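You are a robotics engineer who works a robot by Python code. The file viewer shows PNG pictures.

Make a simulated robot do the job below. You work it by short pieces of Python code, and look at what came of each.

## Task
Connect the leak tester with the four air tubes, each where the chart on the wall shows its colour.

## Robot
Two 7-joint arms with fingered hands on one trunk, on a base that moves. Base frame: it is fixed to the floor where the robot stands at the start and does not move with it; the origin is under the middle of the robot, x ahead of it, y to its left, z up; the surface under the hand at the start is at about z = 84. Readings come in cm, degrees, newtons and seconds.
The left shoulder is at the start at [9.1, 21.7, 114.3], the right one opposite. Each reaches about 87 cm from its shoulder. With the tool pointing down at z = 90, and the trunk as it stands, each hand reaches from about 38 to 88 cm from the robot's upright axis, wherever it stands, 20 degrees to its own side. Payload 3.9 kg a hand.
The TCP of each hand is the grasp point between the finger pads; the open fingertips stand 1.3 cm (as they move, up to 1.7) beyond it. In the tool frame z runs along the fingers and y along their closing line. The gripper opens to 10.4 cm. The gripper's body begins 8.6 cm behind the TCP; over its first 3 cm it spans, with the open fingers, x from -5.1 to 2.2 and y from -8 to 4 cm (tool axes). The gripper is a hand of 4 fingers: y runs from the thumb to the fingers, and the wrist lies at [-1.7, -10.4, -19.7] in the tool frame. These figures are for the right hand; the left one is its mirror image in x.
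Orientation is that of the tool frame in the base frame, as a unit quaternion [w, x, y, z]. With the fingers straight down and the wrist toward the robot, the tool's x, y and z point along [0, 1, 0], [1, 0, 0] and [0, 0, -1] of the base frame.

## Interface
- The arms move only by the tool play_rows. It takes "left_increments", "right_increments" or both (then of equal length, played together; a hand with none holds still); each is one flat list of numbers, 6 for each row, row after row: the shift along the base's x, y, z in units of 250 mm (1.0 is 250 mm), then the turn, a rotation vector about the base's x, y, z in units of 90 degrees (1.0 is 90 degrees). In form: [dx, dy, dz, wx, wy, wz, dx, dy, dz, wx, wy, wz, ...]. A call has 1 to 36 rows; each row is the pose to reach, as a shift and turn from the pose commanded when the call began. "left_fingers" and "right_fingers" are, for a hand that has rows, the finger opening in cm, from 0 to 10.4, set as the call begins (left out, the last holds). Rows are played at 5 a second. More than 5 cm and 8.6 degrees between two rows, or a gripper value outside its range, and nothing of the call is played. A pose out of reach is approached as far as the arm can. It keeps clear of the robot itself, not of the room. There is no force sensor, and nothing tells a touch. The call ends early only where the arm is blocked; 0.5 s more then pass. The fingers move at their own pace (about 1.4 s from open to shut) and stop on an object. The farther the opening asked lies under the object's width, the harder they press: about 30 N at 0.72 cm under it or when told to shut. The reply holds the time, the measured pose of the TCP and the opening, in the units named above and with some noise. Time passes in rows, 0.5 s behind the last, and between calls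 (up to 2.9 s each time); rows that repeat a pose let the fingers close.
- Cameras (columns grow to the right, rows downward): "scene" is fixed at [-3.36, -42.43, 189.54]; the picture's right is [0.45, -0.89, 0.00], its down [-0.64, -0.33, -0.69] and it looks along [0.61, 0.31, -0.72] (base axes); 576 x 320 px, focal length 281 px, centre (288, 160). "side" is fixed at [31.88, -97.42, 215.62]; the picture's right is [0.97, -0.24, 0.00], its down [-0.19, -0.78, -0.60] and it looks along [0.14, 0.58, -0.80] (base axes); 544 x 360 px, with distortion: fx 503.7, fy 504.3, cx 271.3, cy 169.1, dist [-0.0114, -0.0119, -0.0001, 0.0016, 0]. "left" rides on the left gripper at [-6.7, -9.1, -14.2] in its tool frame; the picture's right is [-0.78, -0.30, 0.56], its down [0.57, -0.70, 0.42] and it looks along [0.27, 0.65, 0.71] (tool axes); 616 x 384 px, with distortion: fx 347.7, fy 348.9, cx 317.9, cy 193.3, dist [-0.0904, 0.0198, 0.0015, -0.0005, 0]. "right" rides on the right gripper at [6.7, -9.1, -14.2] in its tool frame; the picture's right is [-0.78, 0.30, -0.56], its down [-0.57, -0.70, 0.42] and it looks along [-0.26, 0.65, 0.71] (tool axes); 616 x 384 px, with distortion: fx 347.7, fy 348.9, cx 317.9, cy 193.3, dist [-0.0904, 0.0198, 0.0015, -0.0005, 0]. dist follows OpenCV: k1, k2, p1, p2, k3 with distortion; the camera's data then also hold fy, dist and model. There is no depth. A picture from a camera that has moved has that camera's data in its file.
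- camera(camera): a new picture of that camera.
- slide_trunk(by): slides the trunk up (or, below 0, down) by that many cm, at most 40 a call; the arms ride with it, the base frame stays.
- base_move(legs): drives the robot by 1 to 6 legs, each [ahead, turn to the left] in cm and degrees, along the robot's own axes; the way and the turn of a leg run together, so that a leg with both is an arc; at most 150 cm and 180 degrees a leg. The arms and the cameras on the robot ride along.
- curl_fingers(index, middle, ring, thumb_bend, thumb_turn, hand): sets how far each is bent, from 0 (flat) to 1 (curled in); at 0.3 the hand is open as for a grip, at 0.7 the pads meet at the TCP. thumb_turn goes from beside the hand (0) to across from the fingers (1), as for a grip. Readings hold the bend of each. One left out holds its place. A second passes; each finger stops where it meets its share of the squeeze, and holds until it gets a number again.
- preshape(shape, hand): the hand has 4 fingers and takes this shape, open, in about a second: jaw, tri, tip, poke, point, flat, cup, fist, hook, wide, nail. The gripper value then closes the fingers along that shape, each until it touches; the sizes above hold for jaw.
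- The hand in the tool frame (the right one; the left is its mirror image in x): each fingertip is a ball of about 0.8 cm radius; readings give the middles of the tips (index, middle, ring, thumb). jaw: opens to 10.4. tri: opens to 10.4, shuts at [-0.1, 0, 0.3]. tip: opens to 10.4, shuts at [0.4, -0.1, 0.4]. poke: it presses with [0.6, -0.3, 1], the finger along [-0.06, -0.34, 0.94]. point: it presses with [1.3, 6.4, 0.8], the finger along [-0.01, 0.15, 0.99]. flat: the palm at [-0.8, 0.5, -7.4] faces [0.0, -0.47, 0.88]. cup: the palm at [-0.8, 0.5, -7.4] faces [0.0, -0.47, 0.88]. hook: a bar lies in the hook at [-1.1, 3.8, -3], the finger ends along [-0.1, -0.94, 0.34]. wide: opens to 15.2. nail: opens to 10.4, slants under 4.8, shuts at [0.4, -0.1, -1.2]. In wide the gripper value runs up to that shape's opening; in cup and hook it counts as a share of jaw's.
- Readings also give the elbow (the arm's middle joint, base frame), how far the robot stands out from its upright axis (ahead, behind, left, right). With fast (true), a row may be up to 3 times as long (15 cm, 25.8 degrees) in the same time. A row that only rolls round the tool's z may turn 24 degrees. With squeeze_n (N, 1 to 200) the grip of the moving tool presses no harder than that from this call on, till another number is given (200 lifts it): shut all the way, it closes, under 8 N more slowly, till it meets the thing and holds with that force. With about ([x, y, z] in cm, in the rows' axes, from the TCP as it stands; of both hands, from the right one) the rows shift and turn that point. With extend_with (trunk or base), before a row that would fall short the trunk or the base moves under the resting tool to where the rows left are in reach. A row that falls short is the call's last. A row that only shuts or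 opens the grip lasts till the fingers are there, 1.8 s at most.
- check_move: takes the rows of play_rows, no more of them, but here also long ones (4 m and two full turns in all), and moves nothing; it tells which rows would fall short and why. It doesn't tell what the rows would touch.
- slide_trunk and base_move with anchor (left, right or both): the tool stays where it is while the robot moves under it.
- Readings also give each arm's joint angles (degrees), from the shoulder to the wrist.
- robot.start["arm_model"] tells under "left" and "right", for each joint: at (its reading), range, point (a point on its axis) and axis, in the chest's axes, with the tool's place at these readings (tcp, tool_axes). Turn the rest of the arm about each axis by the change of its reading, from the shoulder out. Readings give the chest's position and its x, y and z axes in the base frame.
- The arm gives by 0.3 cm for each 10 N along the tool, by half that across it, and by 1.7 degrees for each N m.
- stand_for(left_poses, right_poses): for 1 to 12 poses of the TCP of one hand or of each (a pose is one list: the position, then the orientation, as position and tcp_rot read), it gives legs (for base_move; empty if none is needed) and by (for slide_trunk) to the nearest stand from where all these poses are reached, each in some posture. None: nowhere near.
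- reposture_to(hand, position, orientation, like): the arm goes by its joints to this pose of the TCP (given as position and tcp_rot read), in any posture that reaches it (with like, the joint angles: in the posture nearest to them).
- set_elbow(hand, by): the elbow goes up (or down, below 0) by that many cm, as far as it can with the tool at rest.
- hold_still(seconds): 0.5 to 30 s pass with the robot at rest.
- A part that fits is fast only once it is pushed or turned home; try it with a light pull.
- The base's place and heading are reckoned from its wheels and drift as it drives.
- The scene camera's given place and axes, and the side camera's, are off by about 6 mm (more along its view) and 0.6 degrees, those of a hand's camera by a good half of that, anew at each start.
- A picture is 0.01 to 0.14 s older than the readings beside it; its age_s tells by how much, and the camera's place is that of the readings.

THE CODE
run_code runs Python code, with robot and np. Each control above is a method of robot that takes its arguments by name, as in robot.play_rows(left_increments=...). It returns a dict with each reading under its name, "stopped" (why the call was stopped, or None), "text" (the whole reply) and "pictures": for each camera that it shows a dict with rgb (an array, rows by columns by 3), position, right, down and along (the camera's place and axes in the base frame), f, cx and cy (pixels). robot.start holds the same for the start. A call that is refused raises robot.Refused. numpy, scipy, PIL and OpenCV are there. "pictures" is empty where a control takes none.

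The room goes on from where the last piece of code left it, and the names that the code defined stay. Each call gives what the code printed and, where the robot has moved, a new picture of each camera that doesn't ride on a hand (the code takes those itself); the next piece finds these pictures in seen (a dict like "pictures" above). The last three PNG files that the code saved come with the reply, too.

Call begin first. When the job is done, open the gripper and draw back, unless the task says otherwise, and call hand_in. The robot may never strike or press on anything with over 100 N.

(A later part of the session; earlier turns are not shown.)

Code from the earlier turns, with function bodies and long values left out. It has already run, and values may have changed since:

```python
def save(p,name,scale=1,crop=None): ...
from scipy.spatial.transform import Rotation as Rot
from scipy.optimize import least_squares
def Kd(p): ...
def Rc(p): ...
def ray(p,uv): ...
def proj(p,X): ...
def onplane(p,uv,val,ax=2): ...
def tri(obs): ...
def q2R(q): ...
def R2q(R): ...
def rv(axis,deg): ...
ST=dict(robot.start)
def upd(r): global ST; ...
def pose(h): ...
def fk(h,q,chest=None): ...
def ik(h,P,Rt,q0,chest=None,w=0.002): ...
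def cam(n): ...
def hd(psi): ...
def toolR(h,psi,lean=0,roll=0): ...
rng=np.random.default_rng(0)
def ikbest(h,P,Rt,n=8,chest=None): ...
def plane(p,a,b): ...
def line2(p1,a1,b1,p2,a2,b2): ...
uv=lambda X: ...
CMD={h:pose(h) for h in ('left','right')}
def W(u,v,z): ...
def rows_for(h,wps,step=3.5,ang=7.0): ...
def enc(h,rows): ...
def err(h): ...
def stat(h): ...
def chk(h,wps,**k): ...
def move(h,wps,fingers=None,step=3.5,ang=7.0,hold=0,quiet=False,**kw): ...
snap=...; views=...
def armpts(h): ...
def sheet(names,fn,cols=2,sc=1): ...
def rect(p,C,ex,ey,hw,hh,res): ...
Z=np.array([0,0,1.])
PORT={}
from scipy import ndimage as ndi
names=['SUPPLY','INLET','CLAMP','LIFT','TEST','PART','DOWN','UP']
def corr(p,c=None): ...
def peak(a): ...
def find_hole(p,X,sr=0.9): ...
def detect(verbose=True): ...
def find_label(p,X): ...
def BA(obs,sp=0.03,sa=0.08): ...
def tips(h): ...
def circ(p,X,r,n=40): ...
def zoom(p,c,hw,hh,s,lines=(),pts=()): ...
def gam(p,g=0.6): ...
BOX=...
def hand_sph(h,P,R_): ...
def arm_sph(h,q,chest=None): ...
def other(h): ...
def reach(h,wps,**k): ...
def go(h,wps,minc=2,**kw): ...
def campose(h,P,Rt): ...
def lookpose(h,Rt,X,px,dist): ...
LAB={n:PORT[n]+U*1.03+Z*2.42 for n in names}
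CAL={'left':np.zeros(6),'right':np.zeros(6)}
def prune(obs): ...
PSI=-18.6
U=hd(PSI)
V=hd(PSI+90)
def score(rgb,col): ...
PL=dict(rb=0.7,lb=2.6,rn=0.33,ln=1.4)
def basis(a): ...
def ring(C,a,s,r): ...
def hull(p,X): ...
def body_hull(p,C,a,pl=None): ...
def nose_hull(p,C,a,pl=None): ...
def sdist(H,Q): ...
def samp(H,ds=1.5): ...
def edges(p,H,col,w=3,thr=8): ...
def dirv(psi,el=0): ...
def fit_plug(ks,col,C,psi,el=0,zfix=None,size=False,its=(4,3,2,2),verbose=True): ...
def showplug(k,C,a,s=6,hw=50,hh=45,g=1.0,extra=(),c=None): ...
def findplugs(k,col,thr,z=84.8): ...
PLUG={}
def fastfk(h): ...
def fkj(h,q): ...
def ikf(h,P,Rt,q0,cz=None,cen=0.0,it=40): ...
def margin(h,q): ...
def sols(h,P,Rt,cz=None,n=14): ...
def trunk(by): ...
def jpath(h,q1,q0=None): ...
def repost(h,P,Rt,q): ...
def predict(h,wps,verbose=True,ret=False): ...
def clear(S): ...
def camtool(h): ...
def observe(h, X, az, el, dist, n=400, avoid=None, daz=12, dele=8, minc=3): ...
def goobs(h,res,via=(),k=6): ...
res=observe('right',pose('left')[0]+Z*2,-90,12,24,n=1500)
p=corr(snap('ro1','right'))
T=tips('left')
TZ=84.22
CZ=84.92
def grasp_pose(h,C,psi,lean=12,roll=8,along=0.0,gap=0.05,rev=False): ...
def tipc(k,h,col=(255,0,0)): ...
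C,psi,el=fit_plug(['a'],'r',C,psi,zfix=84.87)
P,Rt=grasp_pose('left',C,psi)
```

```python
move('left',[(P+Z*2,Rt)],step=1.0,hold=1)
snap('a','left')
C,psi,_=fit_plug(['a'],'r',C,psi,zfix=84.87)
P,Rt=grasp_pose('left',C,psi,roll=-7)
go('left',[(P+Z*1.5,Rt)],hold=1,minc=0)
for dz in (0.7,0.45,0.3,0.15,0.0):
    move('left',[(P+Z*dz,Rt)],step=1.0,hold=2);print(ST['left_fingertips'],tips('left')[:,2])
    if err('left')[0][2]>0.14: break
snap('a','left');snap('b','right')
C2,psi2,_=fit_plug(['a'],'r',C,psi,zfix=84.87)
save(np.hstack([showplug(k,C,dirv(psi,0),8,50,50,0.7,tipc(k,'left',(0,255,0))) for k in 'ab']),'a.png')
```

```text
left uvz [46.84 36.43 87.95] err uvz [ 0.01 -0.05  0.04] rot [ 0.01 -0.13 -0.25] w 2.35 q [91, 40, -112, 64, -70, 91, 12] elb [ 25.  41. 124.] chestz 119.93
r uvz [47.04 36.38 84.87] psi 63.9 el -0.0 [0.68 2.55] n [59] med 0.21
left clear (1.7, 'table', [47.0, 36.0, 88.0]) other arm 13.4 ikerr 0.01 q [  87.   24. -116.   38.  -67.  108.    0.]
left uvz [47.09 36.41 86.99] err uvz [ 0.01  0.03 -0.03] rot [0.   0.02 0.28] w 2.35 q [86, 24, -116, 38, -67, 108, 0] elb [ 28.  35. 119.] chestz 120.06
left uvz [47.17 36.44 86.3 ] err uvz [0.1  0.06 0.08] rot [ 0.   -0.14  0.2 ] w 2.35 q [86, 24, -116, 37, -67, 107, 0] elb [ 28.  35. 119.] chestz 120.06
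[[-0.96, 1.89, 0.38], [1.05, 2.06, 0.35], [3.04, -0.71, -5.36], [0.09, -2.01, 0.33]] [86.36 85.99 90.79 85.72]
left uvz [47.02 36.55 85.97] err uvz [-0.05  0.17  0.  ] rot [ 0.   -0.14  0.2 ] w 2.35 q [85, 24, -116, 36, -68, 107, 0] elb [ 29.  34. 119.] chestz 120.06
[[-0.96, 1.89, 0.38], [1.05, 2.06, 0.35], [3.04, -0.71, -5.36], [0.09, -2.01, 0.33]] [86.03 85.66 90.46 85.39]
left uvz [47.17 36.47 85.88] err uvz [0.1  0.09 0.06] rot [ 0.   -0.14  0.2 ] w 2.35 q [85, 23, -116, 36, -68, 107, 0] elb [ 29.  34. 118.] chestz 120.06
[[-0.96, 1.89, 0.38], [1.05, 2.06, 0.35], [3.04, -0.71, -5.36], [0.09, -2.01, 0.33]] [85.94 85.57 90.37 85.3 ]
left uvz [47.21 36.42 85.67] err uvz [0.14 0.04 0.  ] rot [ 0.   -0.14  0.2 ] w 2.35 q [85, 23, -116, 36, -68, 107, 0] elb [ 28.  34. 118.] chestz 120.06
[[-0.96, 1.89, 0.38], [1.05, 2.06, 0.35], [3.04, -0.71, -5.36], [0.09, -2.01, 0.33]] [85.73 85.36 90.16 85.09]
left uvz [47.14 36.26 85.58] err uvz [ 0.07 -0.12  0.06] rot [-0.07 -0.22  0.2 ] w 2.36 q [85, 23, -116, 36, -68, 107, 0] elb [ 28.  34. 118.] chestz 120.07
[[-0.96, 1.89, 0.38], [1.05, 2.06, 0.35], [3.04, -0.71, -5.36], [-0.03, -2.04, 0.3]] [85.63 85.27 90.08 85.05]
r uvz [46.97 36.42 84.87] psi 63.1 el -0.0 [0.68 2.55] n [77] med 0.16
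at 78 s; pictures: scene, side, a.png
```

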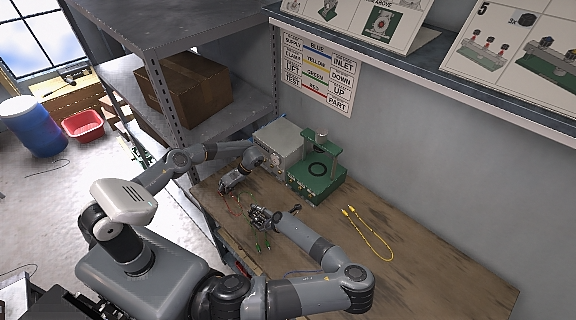

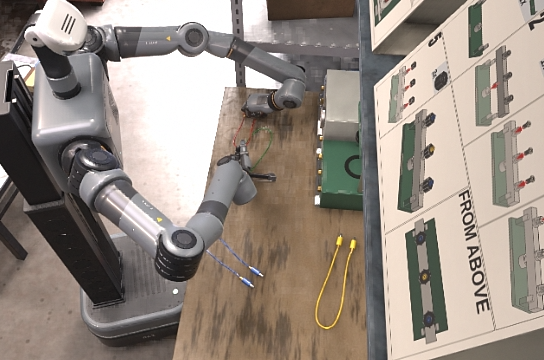

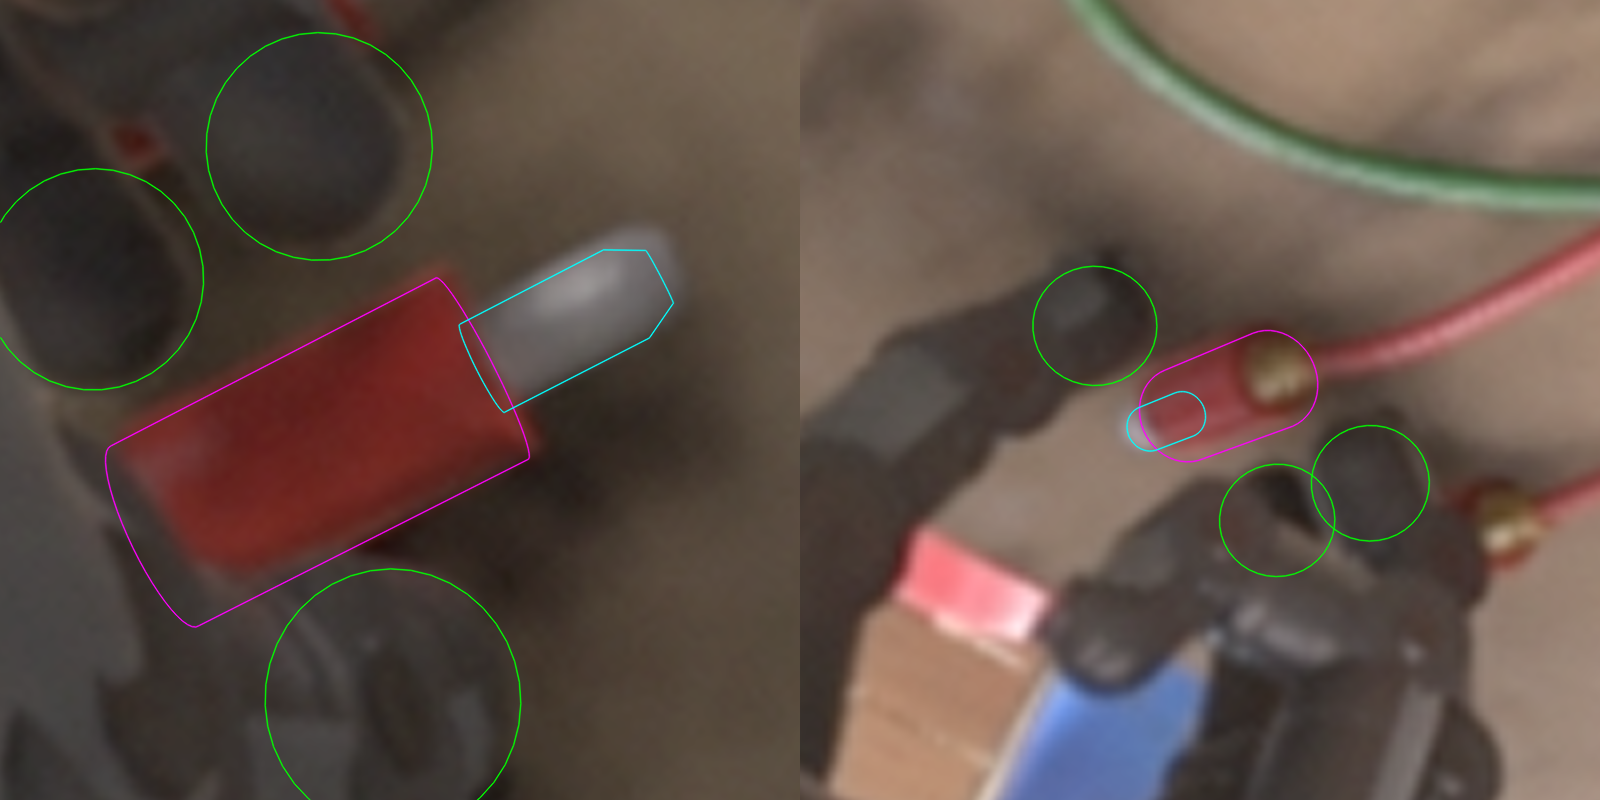

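```python
def grip(h,w,n=3,**kw):
    r=upd(robot.play_rows(**{h+'_increments':[0.]*(6*n),h+'_fingers':w},**kw));stat(h);print(ST[h+'_fingertips'],ST[h+'_bend']);return r
r=grip('left',0,5,squeeze_n=15);print(r['text'])
snap('a','left');snap('b','right')
C2,psi2,_=fit_plug(['a'],'r',C,psi,zfix=84.87)
save(np.hstack([showplug(k,C2,dirv(psi2,0),8,50,50,0.7,tipc(k,'left',(0,255,0))) for k in 'ab']),'a.png')
```

```text
left uvz [47.12 36.28 85.57] err uvz [ 0.05 -0.09  0.05] rot [-0.08 -0.06  0.22] w 0.52 q [85, 23, -116, 36, -68, 107, 0] elb [ 28.  34. 118.] chestz 120.06
[[-0.79, 0.85, 0.39], [1.08, 0.93, 0.44], [2.97, -0.58, -6.33], [-0.01, -1.34, 0.28]] [0.69, 0.69, 1.0, 0.66, 1.0]
time_s: 80.2
left_position: [56.23, 19.36, 85.57]
left_tcp_rot: [0.056, -0.522, 0.845, 0.106]
left_gripper_width: 0.52
left_shape: tri
left_bend: [0.69, 0.69, 1.0, 0.66, 1.0]
left_fingertips: [[-0.79, 0.85, 0.39], [1.08, 0.93, 0.44], [2.97, -0.58, -6.33], [-0.01, -1.34, 0.28]]
left_joint angles: [84.7, 22.9, -115.9, 35.7, -67.5, 106.6, 0.0]
left_elbow: [37.83, 23.11, 118.03]
right_position: [46.98, -0.68, 94.25]
right_tcp_rot: [0.754, -0.647, 0.113, -0.022]
right_gripper_width: 1.58
right_shape: tri
right_bend: [0.64, 0.64, 0.95, 0.64, 1.0]
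right_fingertips: [[0.74, 1.5, 0.38], [-1.14, 1.4, 0.43], [-3.0, -0.72, -5.38], [0.01, -1.7, 0.32]]
right_joint angles: [61.8, 73.9, -82.6, 124.4, 135.0, -18.3, 121.6]
right_elbow: [25.32, -46.17, 120.18]
left joints allow a turn about the tool's z of: [180.0, -160.0]
trunk travel left (down, up): [-65.3, 28.7]
robot x, y, heading: [0.03, 0.18, 0.3]
stands out: [72.7, 23.5, 30.9, 53.3]
chest position: [-0.01, -0.02, 120.06]
chest axes: [[1.0, 0.0, 0.0], [0.0, 1.0, 0.0001], [0.0, -0.0001, 1.0]]
r uvz [47.3  36.38 84.87] psi 64.4 el -0.0 [0.68 2.55] n [21] med 0.35
at 80 s; pictures: scene, side, a.png
```

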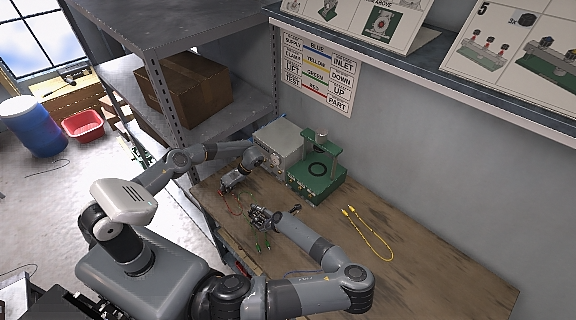

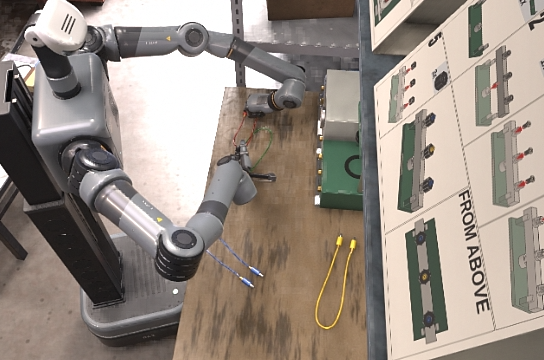

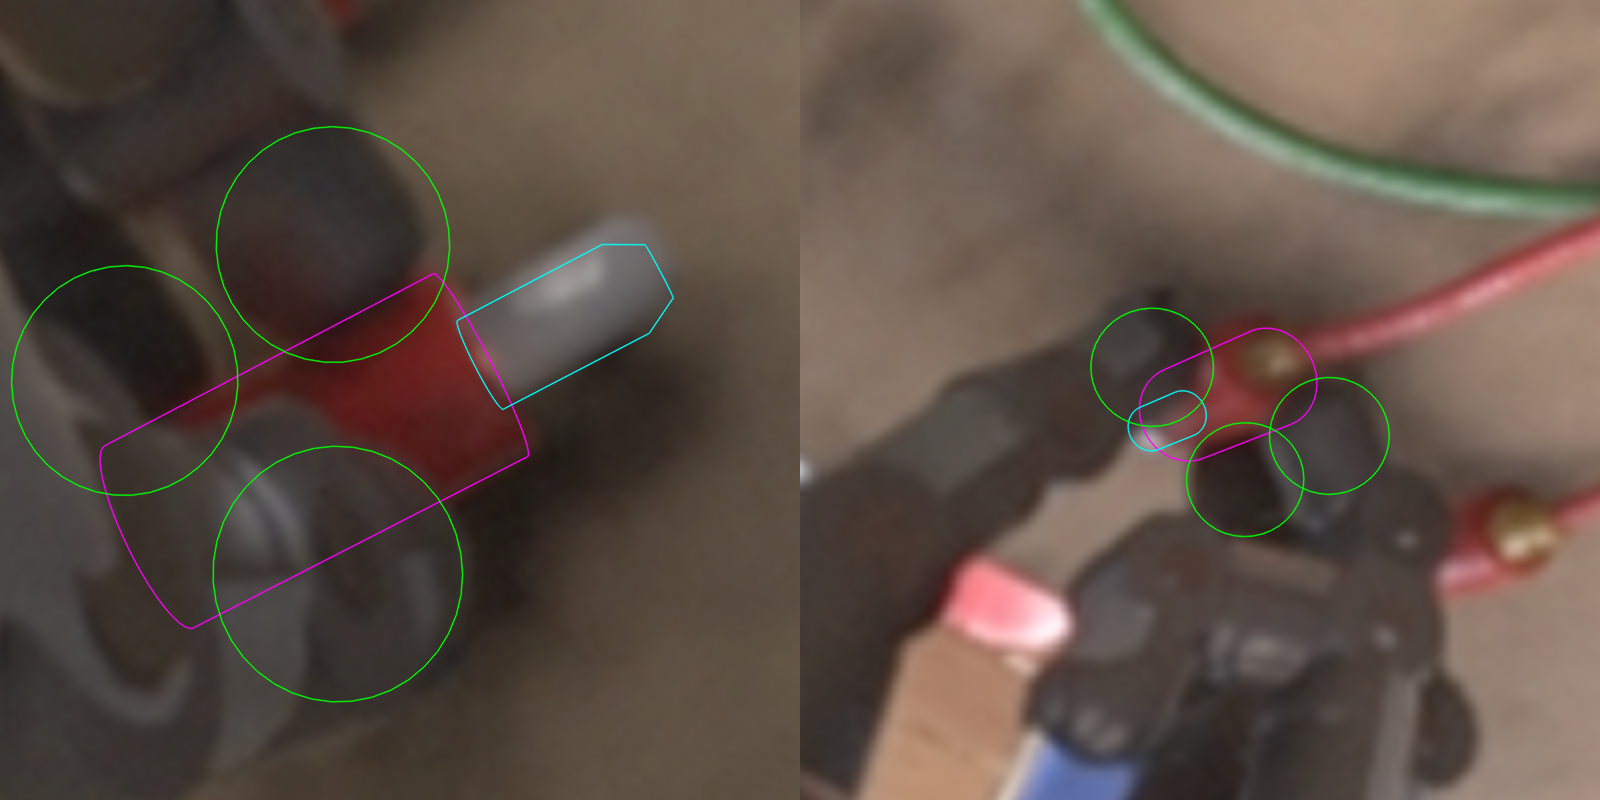

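```python
move('left',[(P+Z*3,Rt)],step=0.6,hold=2);print(ST['left_fingertips'])
snap('a','left');snap('b','right')
save(np.hstack([showplug(k,C2+Z*3,dirv(psi2,0),8,50,50,0.7,tipc(k,'left',(0,255,0))) for k in 'ab']),'a.png')
```

```text
left uvz [47.1  36.29 88.43] err uvz [ 0.02 -0.09 -0.09] rot [-0.08 -0.06  0.22] w 0.49 q [88, 26, -115, 41, -67, 108, 2] elb [ 28.  35. 120.] chestz 120.06
[[-0.79, 0.85, 0.39], [1.08, 0.93, 0.44], [2.99, -0.54, -6.34], [-0.01, -1.34, 0.28]]
at 82 s; pictures: scene, side, a.png
```

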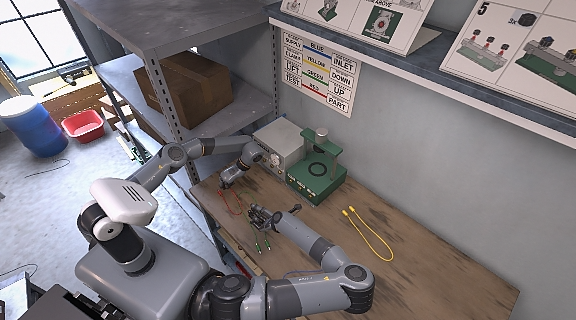

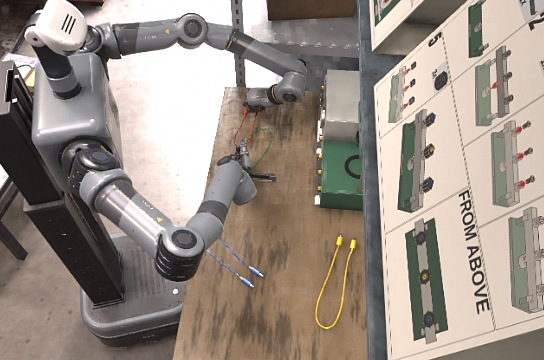

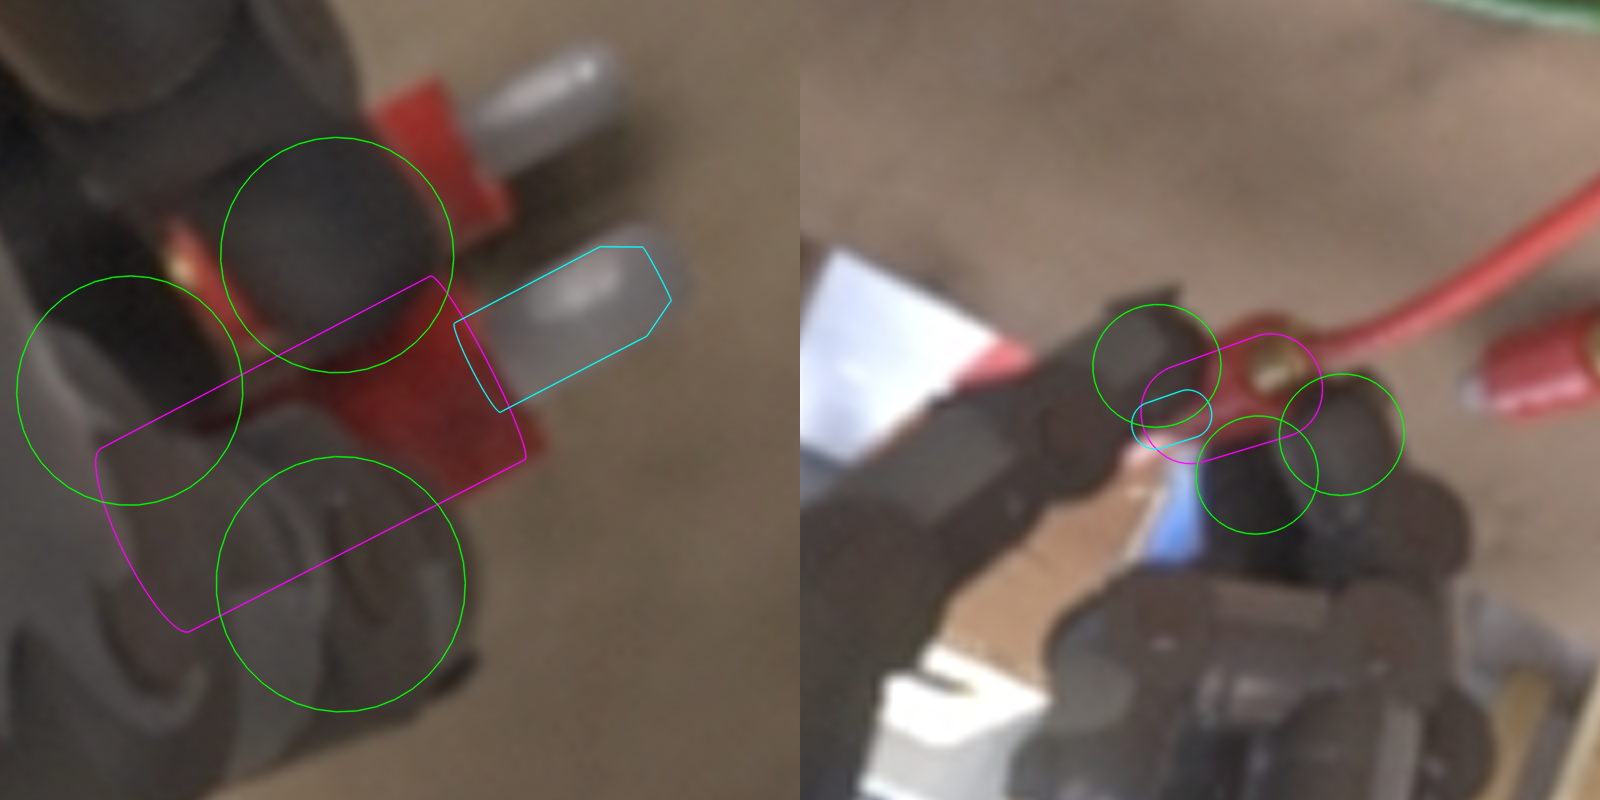

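```python
ps=[cam('left') for i in range(8)]
print(np.array([p['position'] for p in ps]));print([p['age_s'] for p in ps]);print(np.array([p['along'] for p in ps])*100)
for i in range(4):
    r=upd(robot.hold_still(seconds=0.5));p=cam('left');print(r['time_s'],r['left_position'],r['left_tcp_rot'],r['left_joint angles'],r['left_gripper_width'],p['position'],np.array(p['along'])*100)
print(CMD['left'][0],campose('left',*CMD['left'])['position'])
```

```text
[[ 67.59  17.97 102.54]
 [ 67.59  17.97 102.54]
 [ 67.59  17.97 102.54]
 [ 67.59  17.97 102.54]
 [ 67.59  17.97 102.54]
 [ 67.59  17.97 102.54]
 [ 67.59  17.97 102.54]
 [ 67.59  17.97 102.54]]
[0.053, 0.053, 0.053, 0.053, 0.053, 0.053, 0.053, 0.053]
[[-70.77  22.16 -67.08]
 [-70.77  22.16 -67.08]
 [-70.77  22.16 -67.08]
 [-70.77  22.16 -67.08]
 [-70.77  22.16 -67.08]
 [-70.77  22.16 -67.08]
 [-70.77  22.16 -67.08]
 [-70.77  22.16 -67.08]]
82.2 [56.21, 19.37, 88.41] [0.057, -0.522, 0.845, 0.106] [87.9, 26.3, -114.9, 40.8, -67.3, 108.2, 1.5] 0.49 [ 67.59  17.97 102.53] [-70.79  22.16 -67.06]
82.7 [56.21, 19.37, 88.41] [0.056, -0.522, 0.845, 0.106] [87.9, 26.2, -114.9, 40.8, -67.3, 108.2, 1.5] 0.49 [ 67.59  17.97 102.53] [-70.79  22.16 -67.06]
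83.2 [56.21, 19.37, 88.41] [0.057, -0.522, 0.845, 0.106] [87.9, 26.3, -114.9, 40.8, -67.3, 108.2, 1.5] 0.49 [ 67.59  17.97 102.53] [-70.78  22.16 -67.06]
83.8 [56.21, 19.37, 88.41] [0.057, -0.522, 0.845, 0.106] [87.9, 26.3, -114.9, 40.8, -67.3, 108.2, 1.5] 0.49 [ 67.59  17.97 102.53] [-70.79  22.16 -67.06]
[56.22 19.46 88.52] [ 67.46  18.03 102.65]
at 84 s; pictures: scene, side
```

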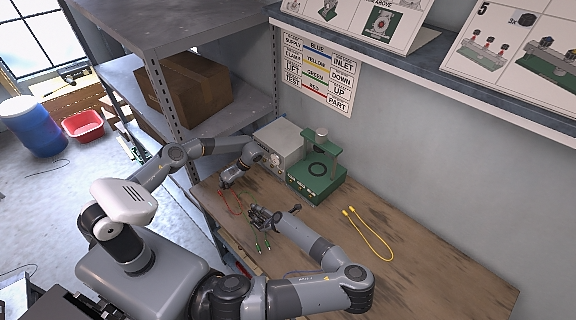

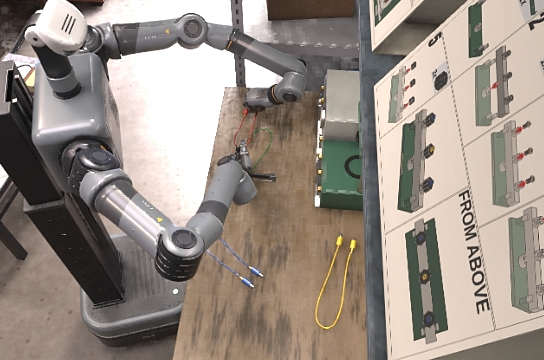

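```python
snap('c','left')
for h in ['left','right']:
    A=[]
    for k,p in views.items():
        if p['h']==h:
            P0,R0=p['tcp'];A.append(np.r_[R0.T@(np.array(p['position'])-P0),np.degrees(Rot.from_matrix(R0.T@Rc(p)).as_rotvec())])
            if h=='left':print(k,A[-1])
    print(h,np.mean(A,0),np.std(A,0))
```

```text
l1 [  -6.77   -8.93  -14.24  -36.2   -47.03 -139.79]
l2 [  -6.6    -9.    -14.16  -36.19  -47.03 -139.74]
l3 [  -6.79   -8.97  -14.26  -35.91  -47.07 -139.93]
l4 [  -6.93   -9.    -14.16  -36.12  -47.02 -139.83]
l5 [  -6.86   -9.1   -14.32  -35.87  -46.99 -139.88]
l0 [  -6.66   -9.23  -14.36  -36.11  -46.99 -139.76]
l6 [  -6.7    -9.13  -14.17  -35.93  -46.91 -139.88]
l7 [  -6.77   -9.08  -14.25  -35.93  -47.16 -139.76]
l8 [  -6.53   -8.83  -14.22  -35.89  -46.98 -139.83]
l9 [  -6.75   -9.07  -14.36  -35.92  -46.98 -139.9 ]
lr [  -6.77   -9.11  -14.31  -36.1   -47.04 -139.89]
a [  -6.79   -9.07  -14.22  -35.81  -46.93 -139.87]
c [  -6.81   -9.09  -14.21  -35.94  -47.   -139.8 ]
left [  -6.75   -9.05  -14.25  -36.    -47.01 -139.84] [0.1  0.1  0.07 0.13 0.06 0.06]
right [  6.72  -9.06 -14.19 -35.99  47.05 139.79] [0.08 0.1  0.07 0.12 0.1  0.08]
at 84 s; pictures: none, as the robot has not moved
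```

```python
MOUNT={}
for h in ['left','right']:
    A=[(p['tcp'][1].T@(np.array(p['position'])-p['tcp'][0]),p['tcp'][1].T@Rc(p)) for p in views.values() if p['h']==h]
    MOUNT[h]=(np.mean([a[0] for a in A],0),Rot.from_matrix([a[1] for a in A]).mean().as_matrix())
def tcp_of(p):
    t,Rm=MOUNT[p['h']];R_=Rc(p)@Rm.T;return np.array(p['position'])-R_@t,R_
def snap(n,h):
    p=cam(h);p['h']=h;p['tcp']=tcp_of(p);p['tips']=np.array(ST[h+'_fingertips']);views[n]=p;return p
def tips(h):
    p=cam(h);p['h']=h;P_,R_=tcp_of(p);return P_+np.array(ST[h+'_fingertips'])@R_.T
Pp,Rp=PORT['PART']-U*5.5+Z*0.7,toolR('left',PSI,12,15)
qq,e=ikf('left',Pp,Rp,ST['left_joint angles'],it=80);print(qq,e)
av=[]
for d in (0,4): av+=hand_sph('left',Pp+U*d,Rp)
av+=arm_sph('left',qq)
res=observe('right',PORT['PART']-U*1.5,-100,17,24,n=2500,avoid=av,daz=8,dele=6,minc=4)
goobs('right',res)
go('left',[(W(50,30,91),toolR('left',40,12,5)),(W(58,19,91),Rp),(Pp,Rp)],step=2,ang=5,hold=2)
snap('a','left');snap('b','right');sheet(['a','b'],'sheet.png',cols=1,sc=2)
```

```text
[  97.47   14.61 -107.94   47.41  -85.43   72.29  -50.22] 7.992474816539234e-05
obs cost -1.3 [56. 10. 94.] [ 58.  75. -75. 108. 151. -30. 135.] az -100 el 20 d 25 [104. 207.]
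obs cost -0.9 [57.  8. 95.] [ 63.  79. -80. 112. 146. -26. 139.] az -98 el 23 d 28 [152. 212.]
obs cost -0.3 [54.  9. 94.] [ 73.  77. -90. 114. 151. -28. 161.] az -105 el 18 d 27 [ 92. 309.]
right clear (3.7, 'table', [48.0, 6.0, 90.0]) other arm 13.9 ikerr 0.0 q [ 59.  75. -76. 108. 151. -30. 135.]
right uvz [55.67 10.   94.14] err uvz [-0.09  0.02  0.14] rot [-0.02 -0.15  0.08] w 1.58 q [54, 75, -70, 110, 146, -31, 139] elb [ 38. -37. 118.] chestz 119.88
left clear (4.0, 'table', [48.0, 34.0, 90.0]) other arm 3.6 ikerr 0.01 q [  97.   15. -106.   47.  -88.   73.  -50.]
left uvz [63.06 16.72 89.92] err uvz [-0.06 -0.04  0.14] rot [-0.1  -0.22 -0.  ] w 0.5 q [96, 15, -105, 48, -88, 73, -50] elb [ 30.  28. 124.] chestz 120.26
at 90 s; pictures: scene, side, sheet.png
```

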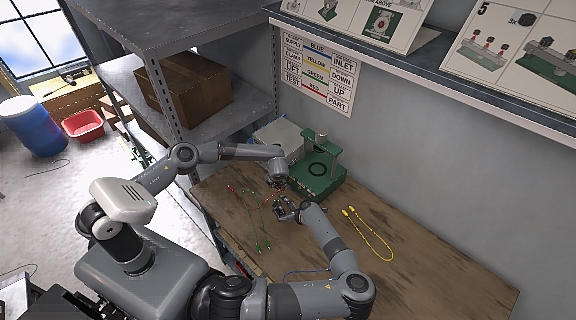

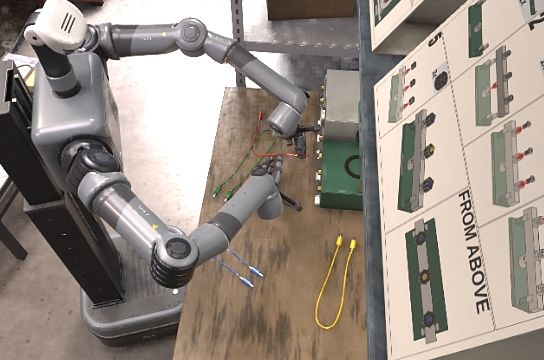

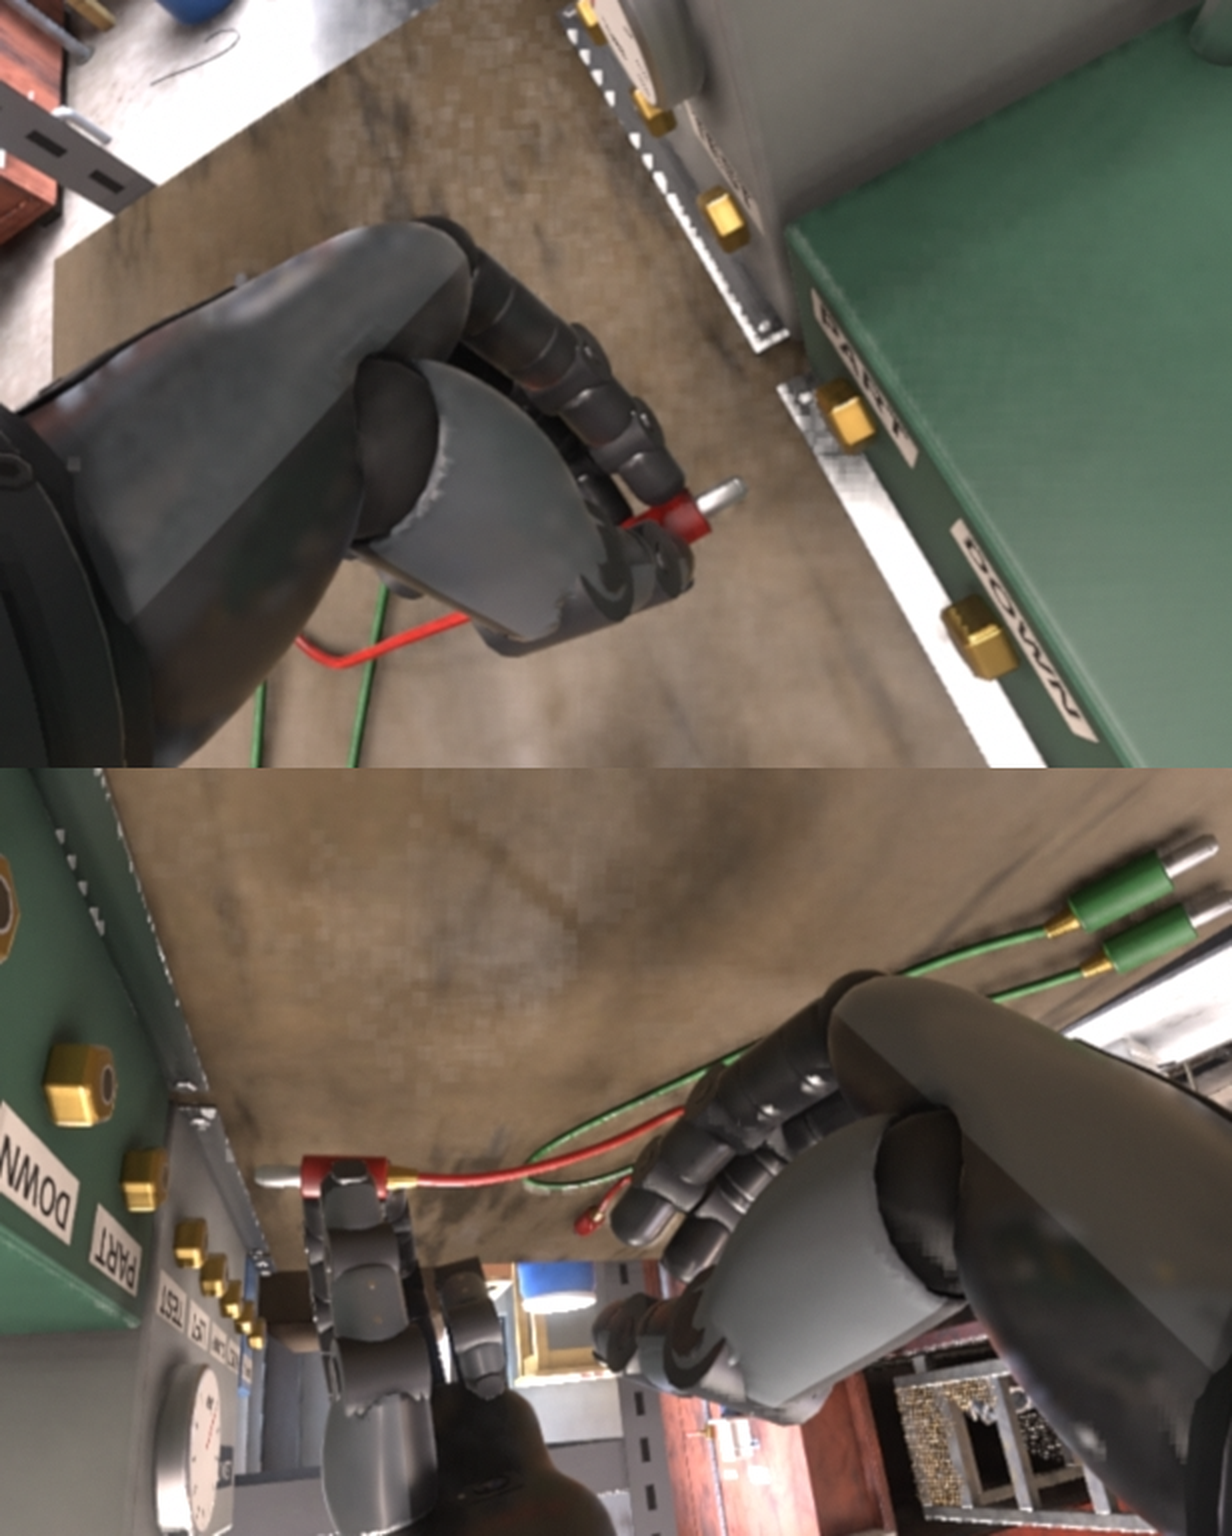

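```python
for n in names:
    x=uv(PORT[n]);PORT[n]=W(68.61,x[1],89.08);LAB[n]=W(69.64,x[1],91.49)
def hexpts(n):
    t=np.radians(np.arange(6)*60);o=1.03*(np.cos(t)[:,None]*Z+np.sin(t)[:,None]*V)
    return np.vstack([PORT[n]+o,PORT[n]+o+U*1.04])
def labpts(n): return np.array([LAB[n]+V*a*2.27+Z*b*0.8 for a,b in ((1,1),(1,-1),(-1,-1),(-1,1))])
def dense(X,k=6):
    Xc=np.vstack([X,X[:1]]);return np.vstack([np.linspace(Xc[i],Xc[i+1],k,endpoint=False) for i in range(len(X))])
def corr(p,c=None):
    if 'h' not in p: return p
    off=p.get('off',0) if c is None else 0
    c=CAL[p['h']] if c is None else c
    q=dict(p);R_=Rc(p);q['position']=np.array(p['position'])+R_@c[:3]+off
    R2=R_@Rot.from_rotvec(np.radians(c[3:])).as_matrix();q['right'],q['down'],q['along']=R2.T;return q
def gedges(p,H,w,thr=6,sc=None):
    img=p['rgb'].astype(np.float32) if sc is None else sc[...,None];Q,N=samp(H);t=np.arange(-w-1,w+1.01,0.25);out=[]
    for q,n in zip(Q,N):
        X=q+t[:,None]*n
        if X.min()<0 or X[:,0].max()>615 or X[:,1].max()>383: continue
        s=np.array([ndi.map_coordinates(img[...,i],[X[:,1],X[:,0]],order=1) for i in range(img.shape[2])])
        d=ndi.gaussian_filter1d(s,3,order=1,mode='nearest',axis=1)*4
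        g=np.linalg.norm(d,axis=0) if sc is None else -d[0]
        k=peak(g[4:-4])
        if k is not None and g[4:-4].max()>thr: out.append(q+n*(k*0.25-w))
    return np.array(out).reshape(-1,2)
def register(k,n,usehex=True):
    views[k]['off']=np.zeros(3);p=corr(views[k]);Hs=[hull(p,dense(labpts(n)))]+([hull(p,hexpts(n))] if usehex else [])
    # coarse search
    img=p['rgb'].astype(np.float32);gx=ndi.gaussian_filter(img,(0.8,0.8,0),order=(0,1,0));gy=ndi.gaussian_filter(img,(0.8,0.8,0),order=(1,0,0))
    QN=[samp(H) for H in Hs];Q=np.vstack([a for a,b in QN]);N=np.vstack([b for a,b in QN]);best=(-1,None)
    for dx in np.arange(-6,6.1,0.75):
        for dy in np.arange(-6,6.1,0.75):
            X=np.clip(np.round(Q+[dx,dy]).astype(int),0,[615,383])
            g=np.linalg.norm(gx[X[:,1],X[:,0]]*N[:,:1]+gy[X[:,1],X[:,0]]*N[:,1:],axis=1);s=np.minimum(g,25).mean()
            if s>best[0]: best=(s,np.array([dx,dy]))
    d=best[1]
    for w in (2,1.5):
        E=[gedges(p,H+d,w) for H in Hs]
        s=least_squares(lambda d:np.concatenate([sdist(H+d,e) for H,e in zip(Hs,E) if len(e)]),d,loss='soft_l1',f_scale=0.3);d=s.x
    X=PORT[n];o,v=ray(p,proj(p,X)+d);off=X-(o+v*np.linalg.norm(X-o));views[k]['off']=off
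    print('reg',k,n,'px',d,'off uvz',uv(off),'n',[len(e) for e in E],'med %.2f'%np.median(np.abs(s.fun)))
def notdark(p,H,E,lim):
    if not len(E): return E
    N=E-H.mean(0);e=1e-2
    N=np.c_[sdist(H,E+[e,0])-sdist(H,E),sdist(H,E+[0,e])-sdist(H,E)]/e
    X=E+N*2.5;g=ndi.map_coordinates(p['rgb'].astype(np.float32).mean(2),[X[:,1],X[:,0]],order=1)
    rb=ndi.map_coordinates(score(p['rgb'],'b'),[X[:,1],X[:,0]],order=1)
    return E[(g>lim)|(rb<-18)]
def fit_held(ks,col,C,psi,el,nose=True,its=(4,3,2,1.5),lim=75):
    ps=[corr(views[k]) for k in ks];x=np.r_[C,psi,el];x0=x.copy()
    for w in its:
        a=dirv(x[3],x[4]);EB=[];EN=[]
        for p in ps:
            H=body_hull(p,x[:3],a);EB.append(notdark(p,H,gedges(p,H,w,6,score(p['rgb'],col)),lim))
            Hn=nose_hull(p,x[:3],a);f=p['rgb'].astype(np.float32)
            E=gedges(p,Hn,min(w,2.5),3,f[...,2]-0.85*f[...,0]) if nose else np.zeros((0,2))
            EN.append(E[sdist(H,E)>2] if len(E) else E)
        def f(x):
            a=dirv(x[3],x[4]);r=[(x-x0)*[.3,.3,.3,.02,.02]]
            for p,eb,en in zip(ps,EB,EN):
                if len(eb): r.append(sdist(body_hull(p,x[:3],a),eb))
                if len(en): r.append(sdist(nose_hull(p,x[:3],a),en))
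            return np.concatenate(r)
        s=least_squares(f,x,loss='cauchy',f_scale=0.5*w/1.5,x_scale=[1,1,1,30,30]);x=s.x
    fit_held.E=dict(zip(ks,[np.vstack([a,b]) for a,b in zip(EB,EN)]))
    print('held uvz',uv(x[:3]),'yaw %.1f el %.1f'%(x[3]-PSI,x[4]),'n',[(len(a),len(b)) for a,b in zip(EB,EN)],'med %.2f'%np.median(np.abs(s.fun)))
    return x[:3],x[3],x[4]
def tip_of(C,psi,el): return C+dirv(psi,el)*(PL['lb']/2+PL['ln'])
def showport(ks,n,C,psi,el,s=7,hw=60,hh=50,fn='a.png',raw=True):
    out=[];out2=[];cl=lambda H:np.vstack([H,H[:1]])
    for k in ks:
        p=corr(views[k]);a=dirv(psi,el);c=(proj(p,C)+proj(p,PORT[n]))/2
        ls=[(cl(body_hull(p,C,a)),(255,0,255)),(cl(nose_hull(p,C,a)),(0,255,255)),(cl(hull(p,hexpts(n))),(0,0,255)),(cl(proj(p,ring(PORT[n],U,0,0.37))),(0,0,255)),(cl(proj(p,dense(labpts(n)))),(0,0,255)),(proj(p,[PORT[n]-U*6,PORT[n]]),(0,255,0))]
        out.append(zoom(gam(p,0.8),c,hw,hh,s,ls));out2.append(zoom(gam(p,0.8),c,hw,hh,s))
    save(np.vstack([np.hstack(out)]+([np.hstack(out2)] if raw else [])),fn)
PL.update(rn=0.35,ln=1.4)
for k in 'ab': register(k,'PART')
Pt,Rt_=views['a']['tcp']
Hd=fit_held('ab','r',Pt+Rt_@np.array([0,-0.15,0.7]),PSI,0,its=(5,4,3,2,1.5))
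print('tip-port',uv(tip_of(*Hd)-PORT['PART']),'in tool',Rt_.T@(Hd[0]-Pt),Rt_.T@dirv(*Hd[1:]))
showport('ab','PART',*Hd,s=6,hw=75)
```

```text
reg a PART px [ 0.59 -2.03] off uvz [-0.08 -0.08 -0.03] n [131, 47] med 0.51
reg b PART px [-1.14  1.77] off uvz [-0.06 -0.03 -0.11] n [76, 42] med 0.50
held uvz [63.24 16.24 89.18] yaw 4.2 el -2.7 n [(31, 30), (47, 31)] med 0.32
tip-port [-2.71 -0.32 -0.03] in tool [ 0.09 -0.26  0.81] [-0.97  0.08  0.24]
at 90 s; pictures: a.png
```

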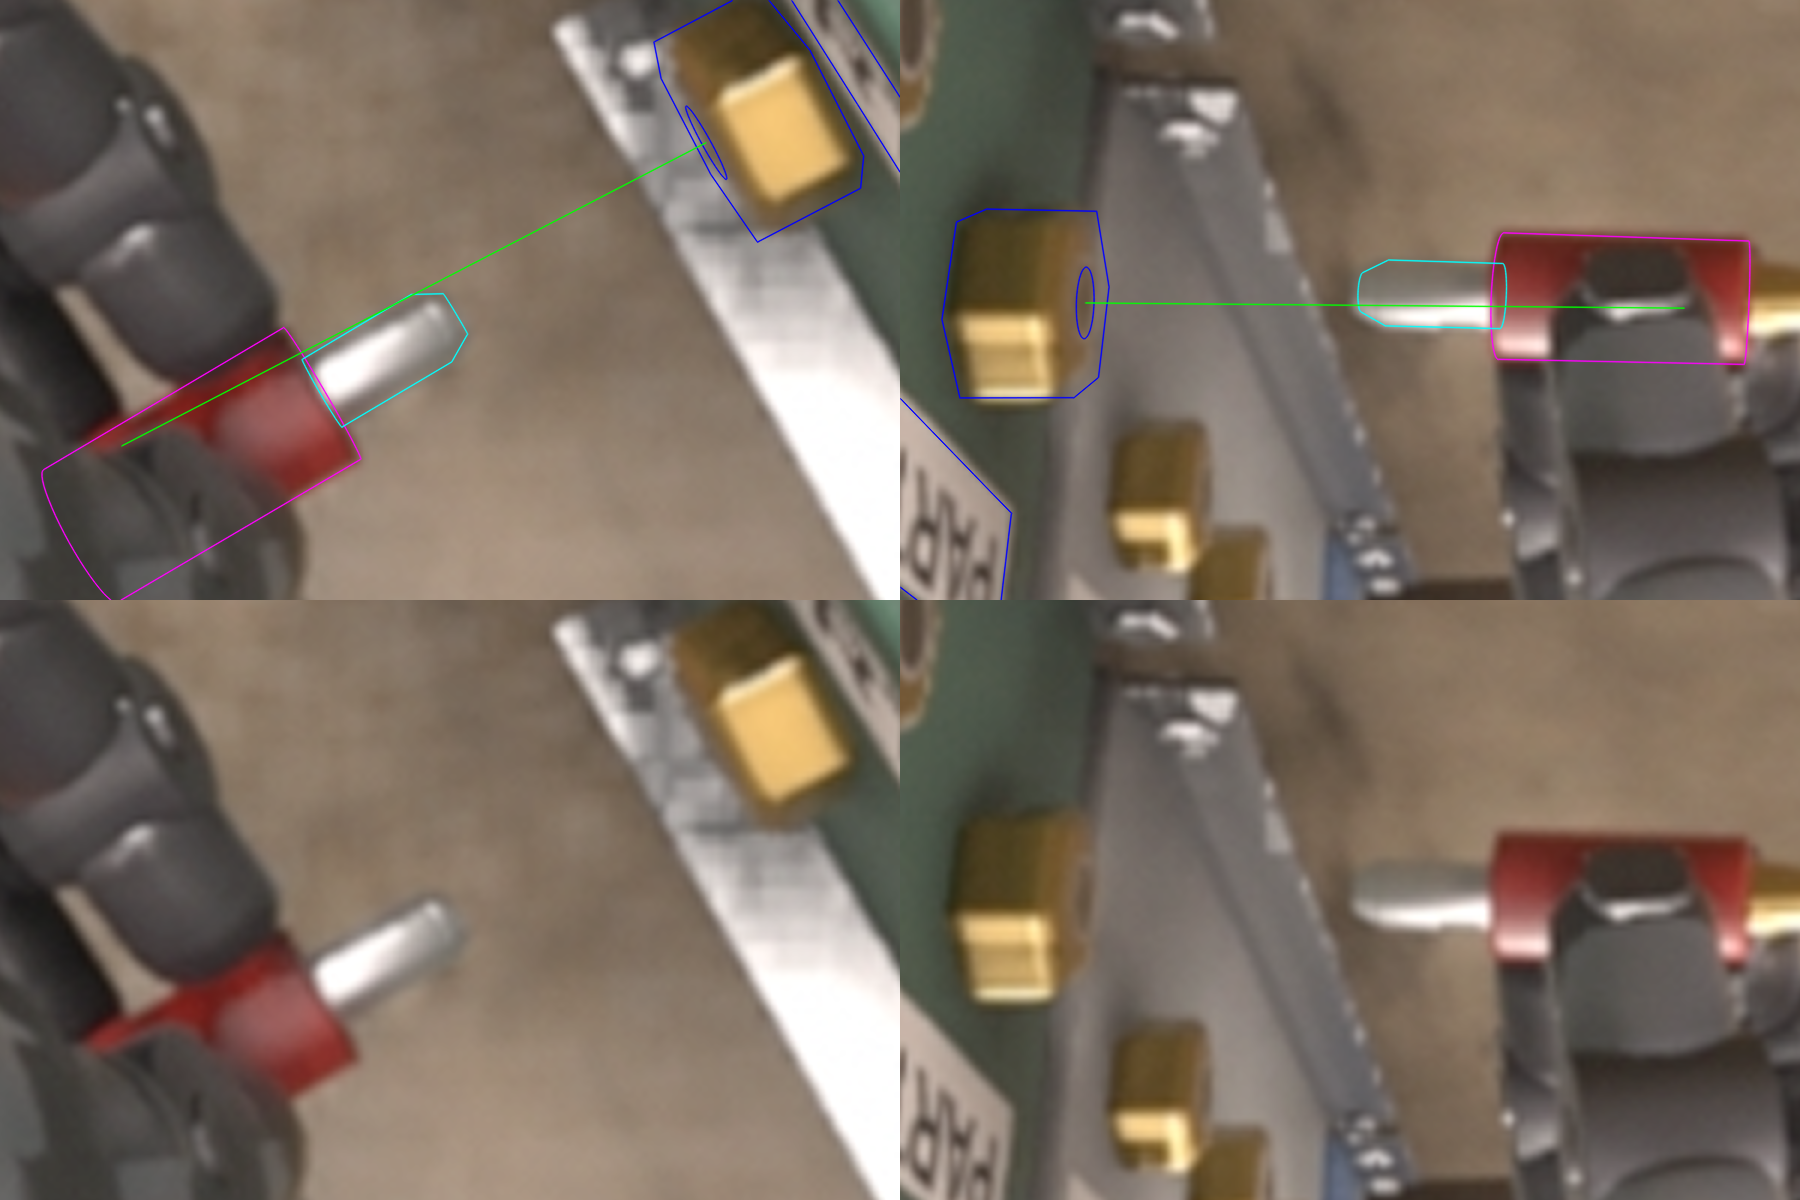

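```python
def hexpts(n):
    t=np.radians(np.arange(6)*60);o=(np.cos(t)[:,None]*Z+np.sin(t)[:,None]*V)
    return np.vstack([PORT[n]+o*0.9+U*0.04,PORT[n]+o*1.03+U*0.15,PORT[n]+o*1.03+U*0.95])
INH={}
def measure(h,n,col,ks='ab',show=True,init=None,nose=True,**kw):
    snap('a',h)
    if 'b' in ks: snap('b',other(h))
    for k in ks: register(k,n)
    Pt,Rt_=views['a']['tcp'];Pt=Pt+views['a']['off']
    c,a=INH[h];a=Rt_@a
    Hd=fit_held(ks,col,Pt+Rt_@c,np.degrees(np.arctan2(a[1],a[0])),np.degrees(np.arcsin(a[2])),nose=nose,**kw)
    INH[h]=(Rt_.T@(Hd[0]-Pt),Rt_.T@dirv(*Hd[1:]));measure.Hd=Hd;measure.P=Pt
    print('TIP-PORT',uv(tip_of(*Hd)-PORT[n]),'in tool',INH[h][0],INH[h][1],'tcp(cam)-cmd',uv(views['a']['tcp'][0]-CMD[h][0]))
    if show: showport(ks,n,*Hd,s=7,hw=60)
    return Hd
def align(h,n,Hd,gap,rot=True,**kw):
    T=tip_of(*Hd);D=Rot.align_vectors([U],[dirv(*Hd[1:])])[0].as_matrix() if rot else np.eye(3)
    P0,R0=CMD[h];Pt=measure.P
    newP=PORT[n]-U*gap+D@(Pt-T)
    return move(h,[(P0+newP-Pt,D@R0)],step=0.6,ang=2,hold=3,**kw)
measure.P=Pt+views['a']['off'];INH['left']=(Rt_.T@(Hd[0]-measure.P),Rt_.T@dirv(*Hd[1:]))
align('left','PART',Hd,1.0)
Hd=measure('left','PART','r')
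```

```text
left uvz [64.75 17.24 89.61] err uvz [-0.06 -0.04 -0.06] rot [-0.14 -0.16  0.13] w 0.5 q [95, 15, -105, 46, -90, 69, -53] elb [ 30.  28. 123.] chestz 120.26
reg a PART px [-1.97 -0.63] off uvz [ 0.07 -0.08 -0.02] n [131, 47] med 0.40
reg b PART px [-1.13  1.72] off uvz [-0.06 -0.03 -0.11] n [76, 43] med 0.55
held uvz [65.   16.8  88.95] yaw 0.3 el -0.9 n [(34, 27), (48, 14)] med 0.24
TIP-PORT [-0.93  0.06 -0.18] in tool [ 0.04 -0.22  0.74] [-0.96  0.09  0.25] tcp(cam)-cmd [-0.    0.01 -0.06]
at 91 s; pictures: scene, side, a.png
```

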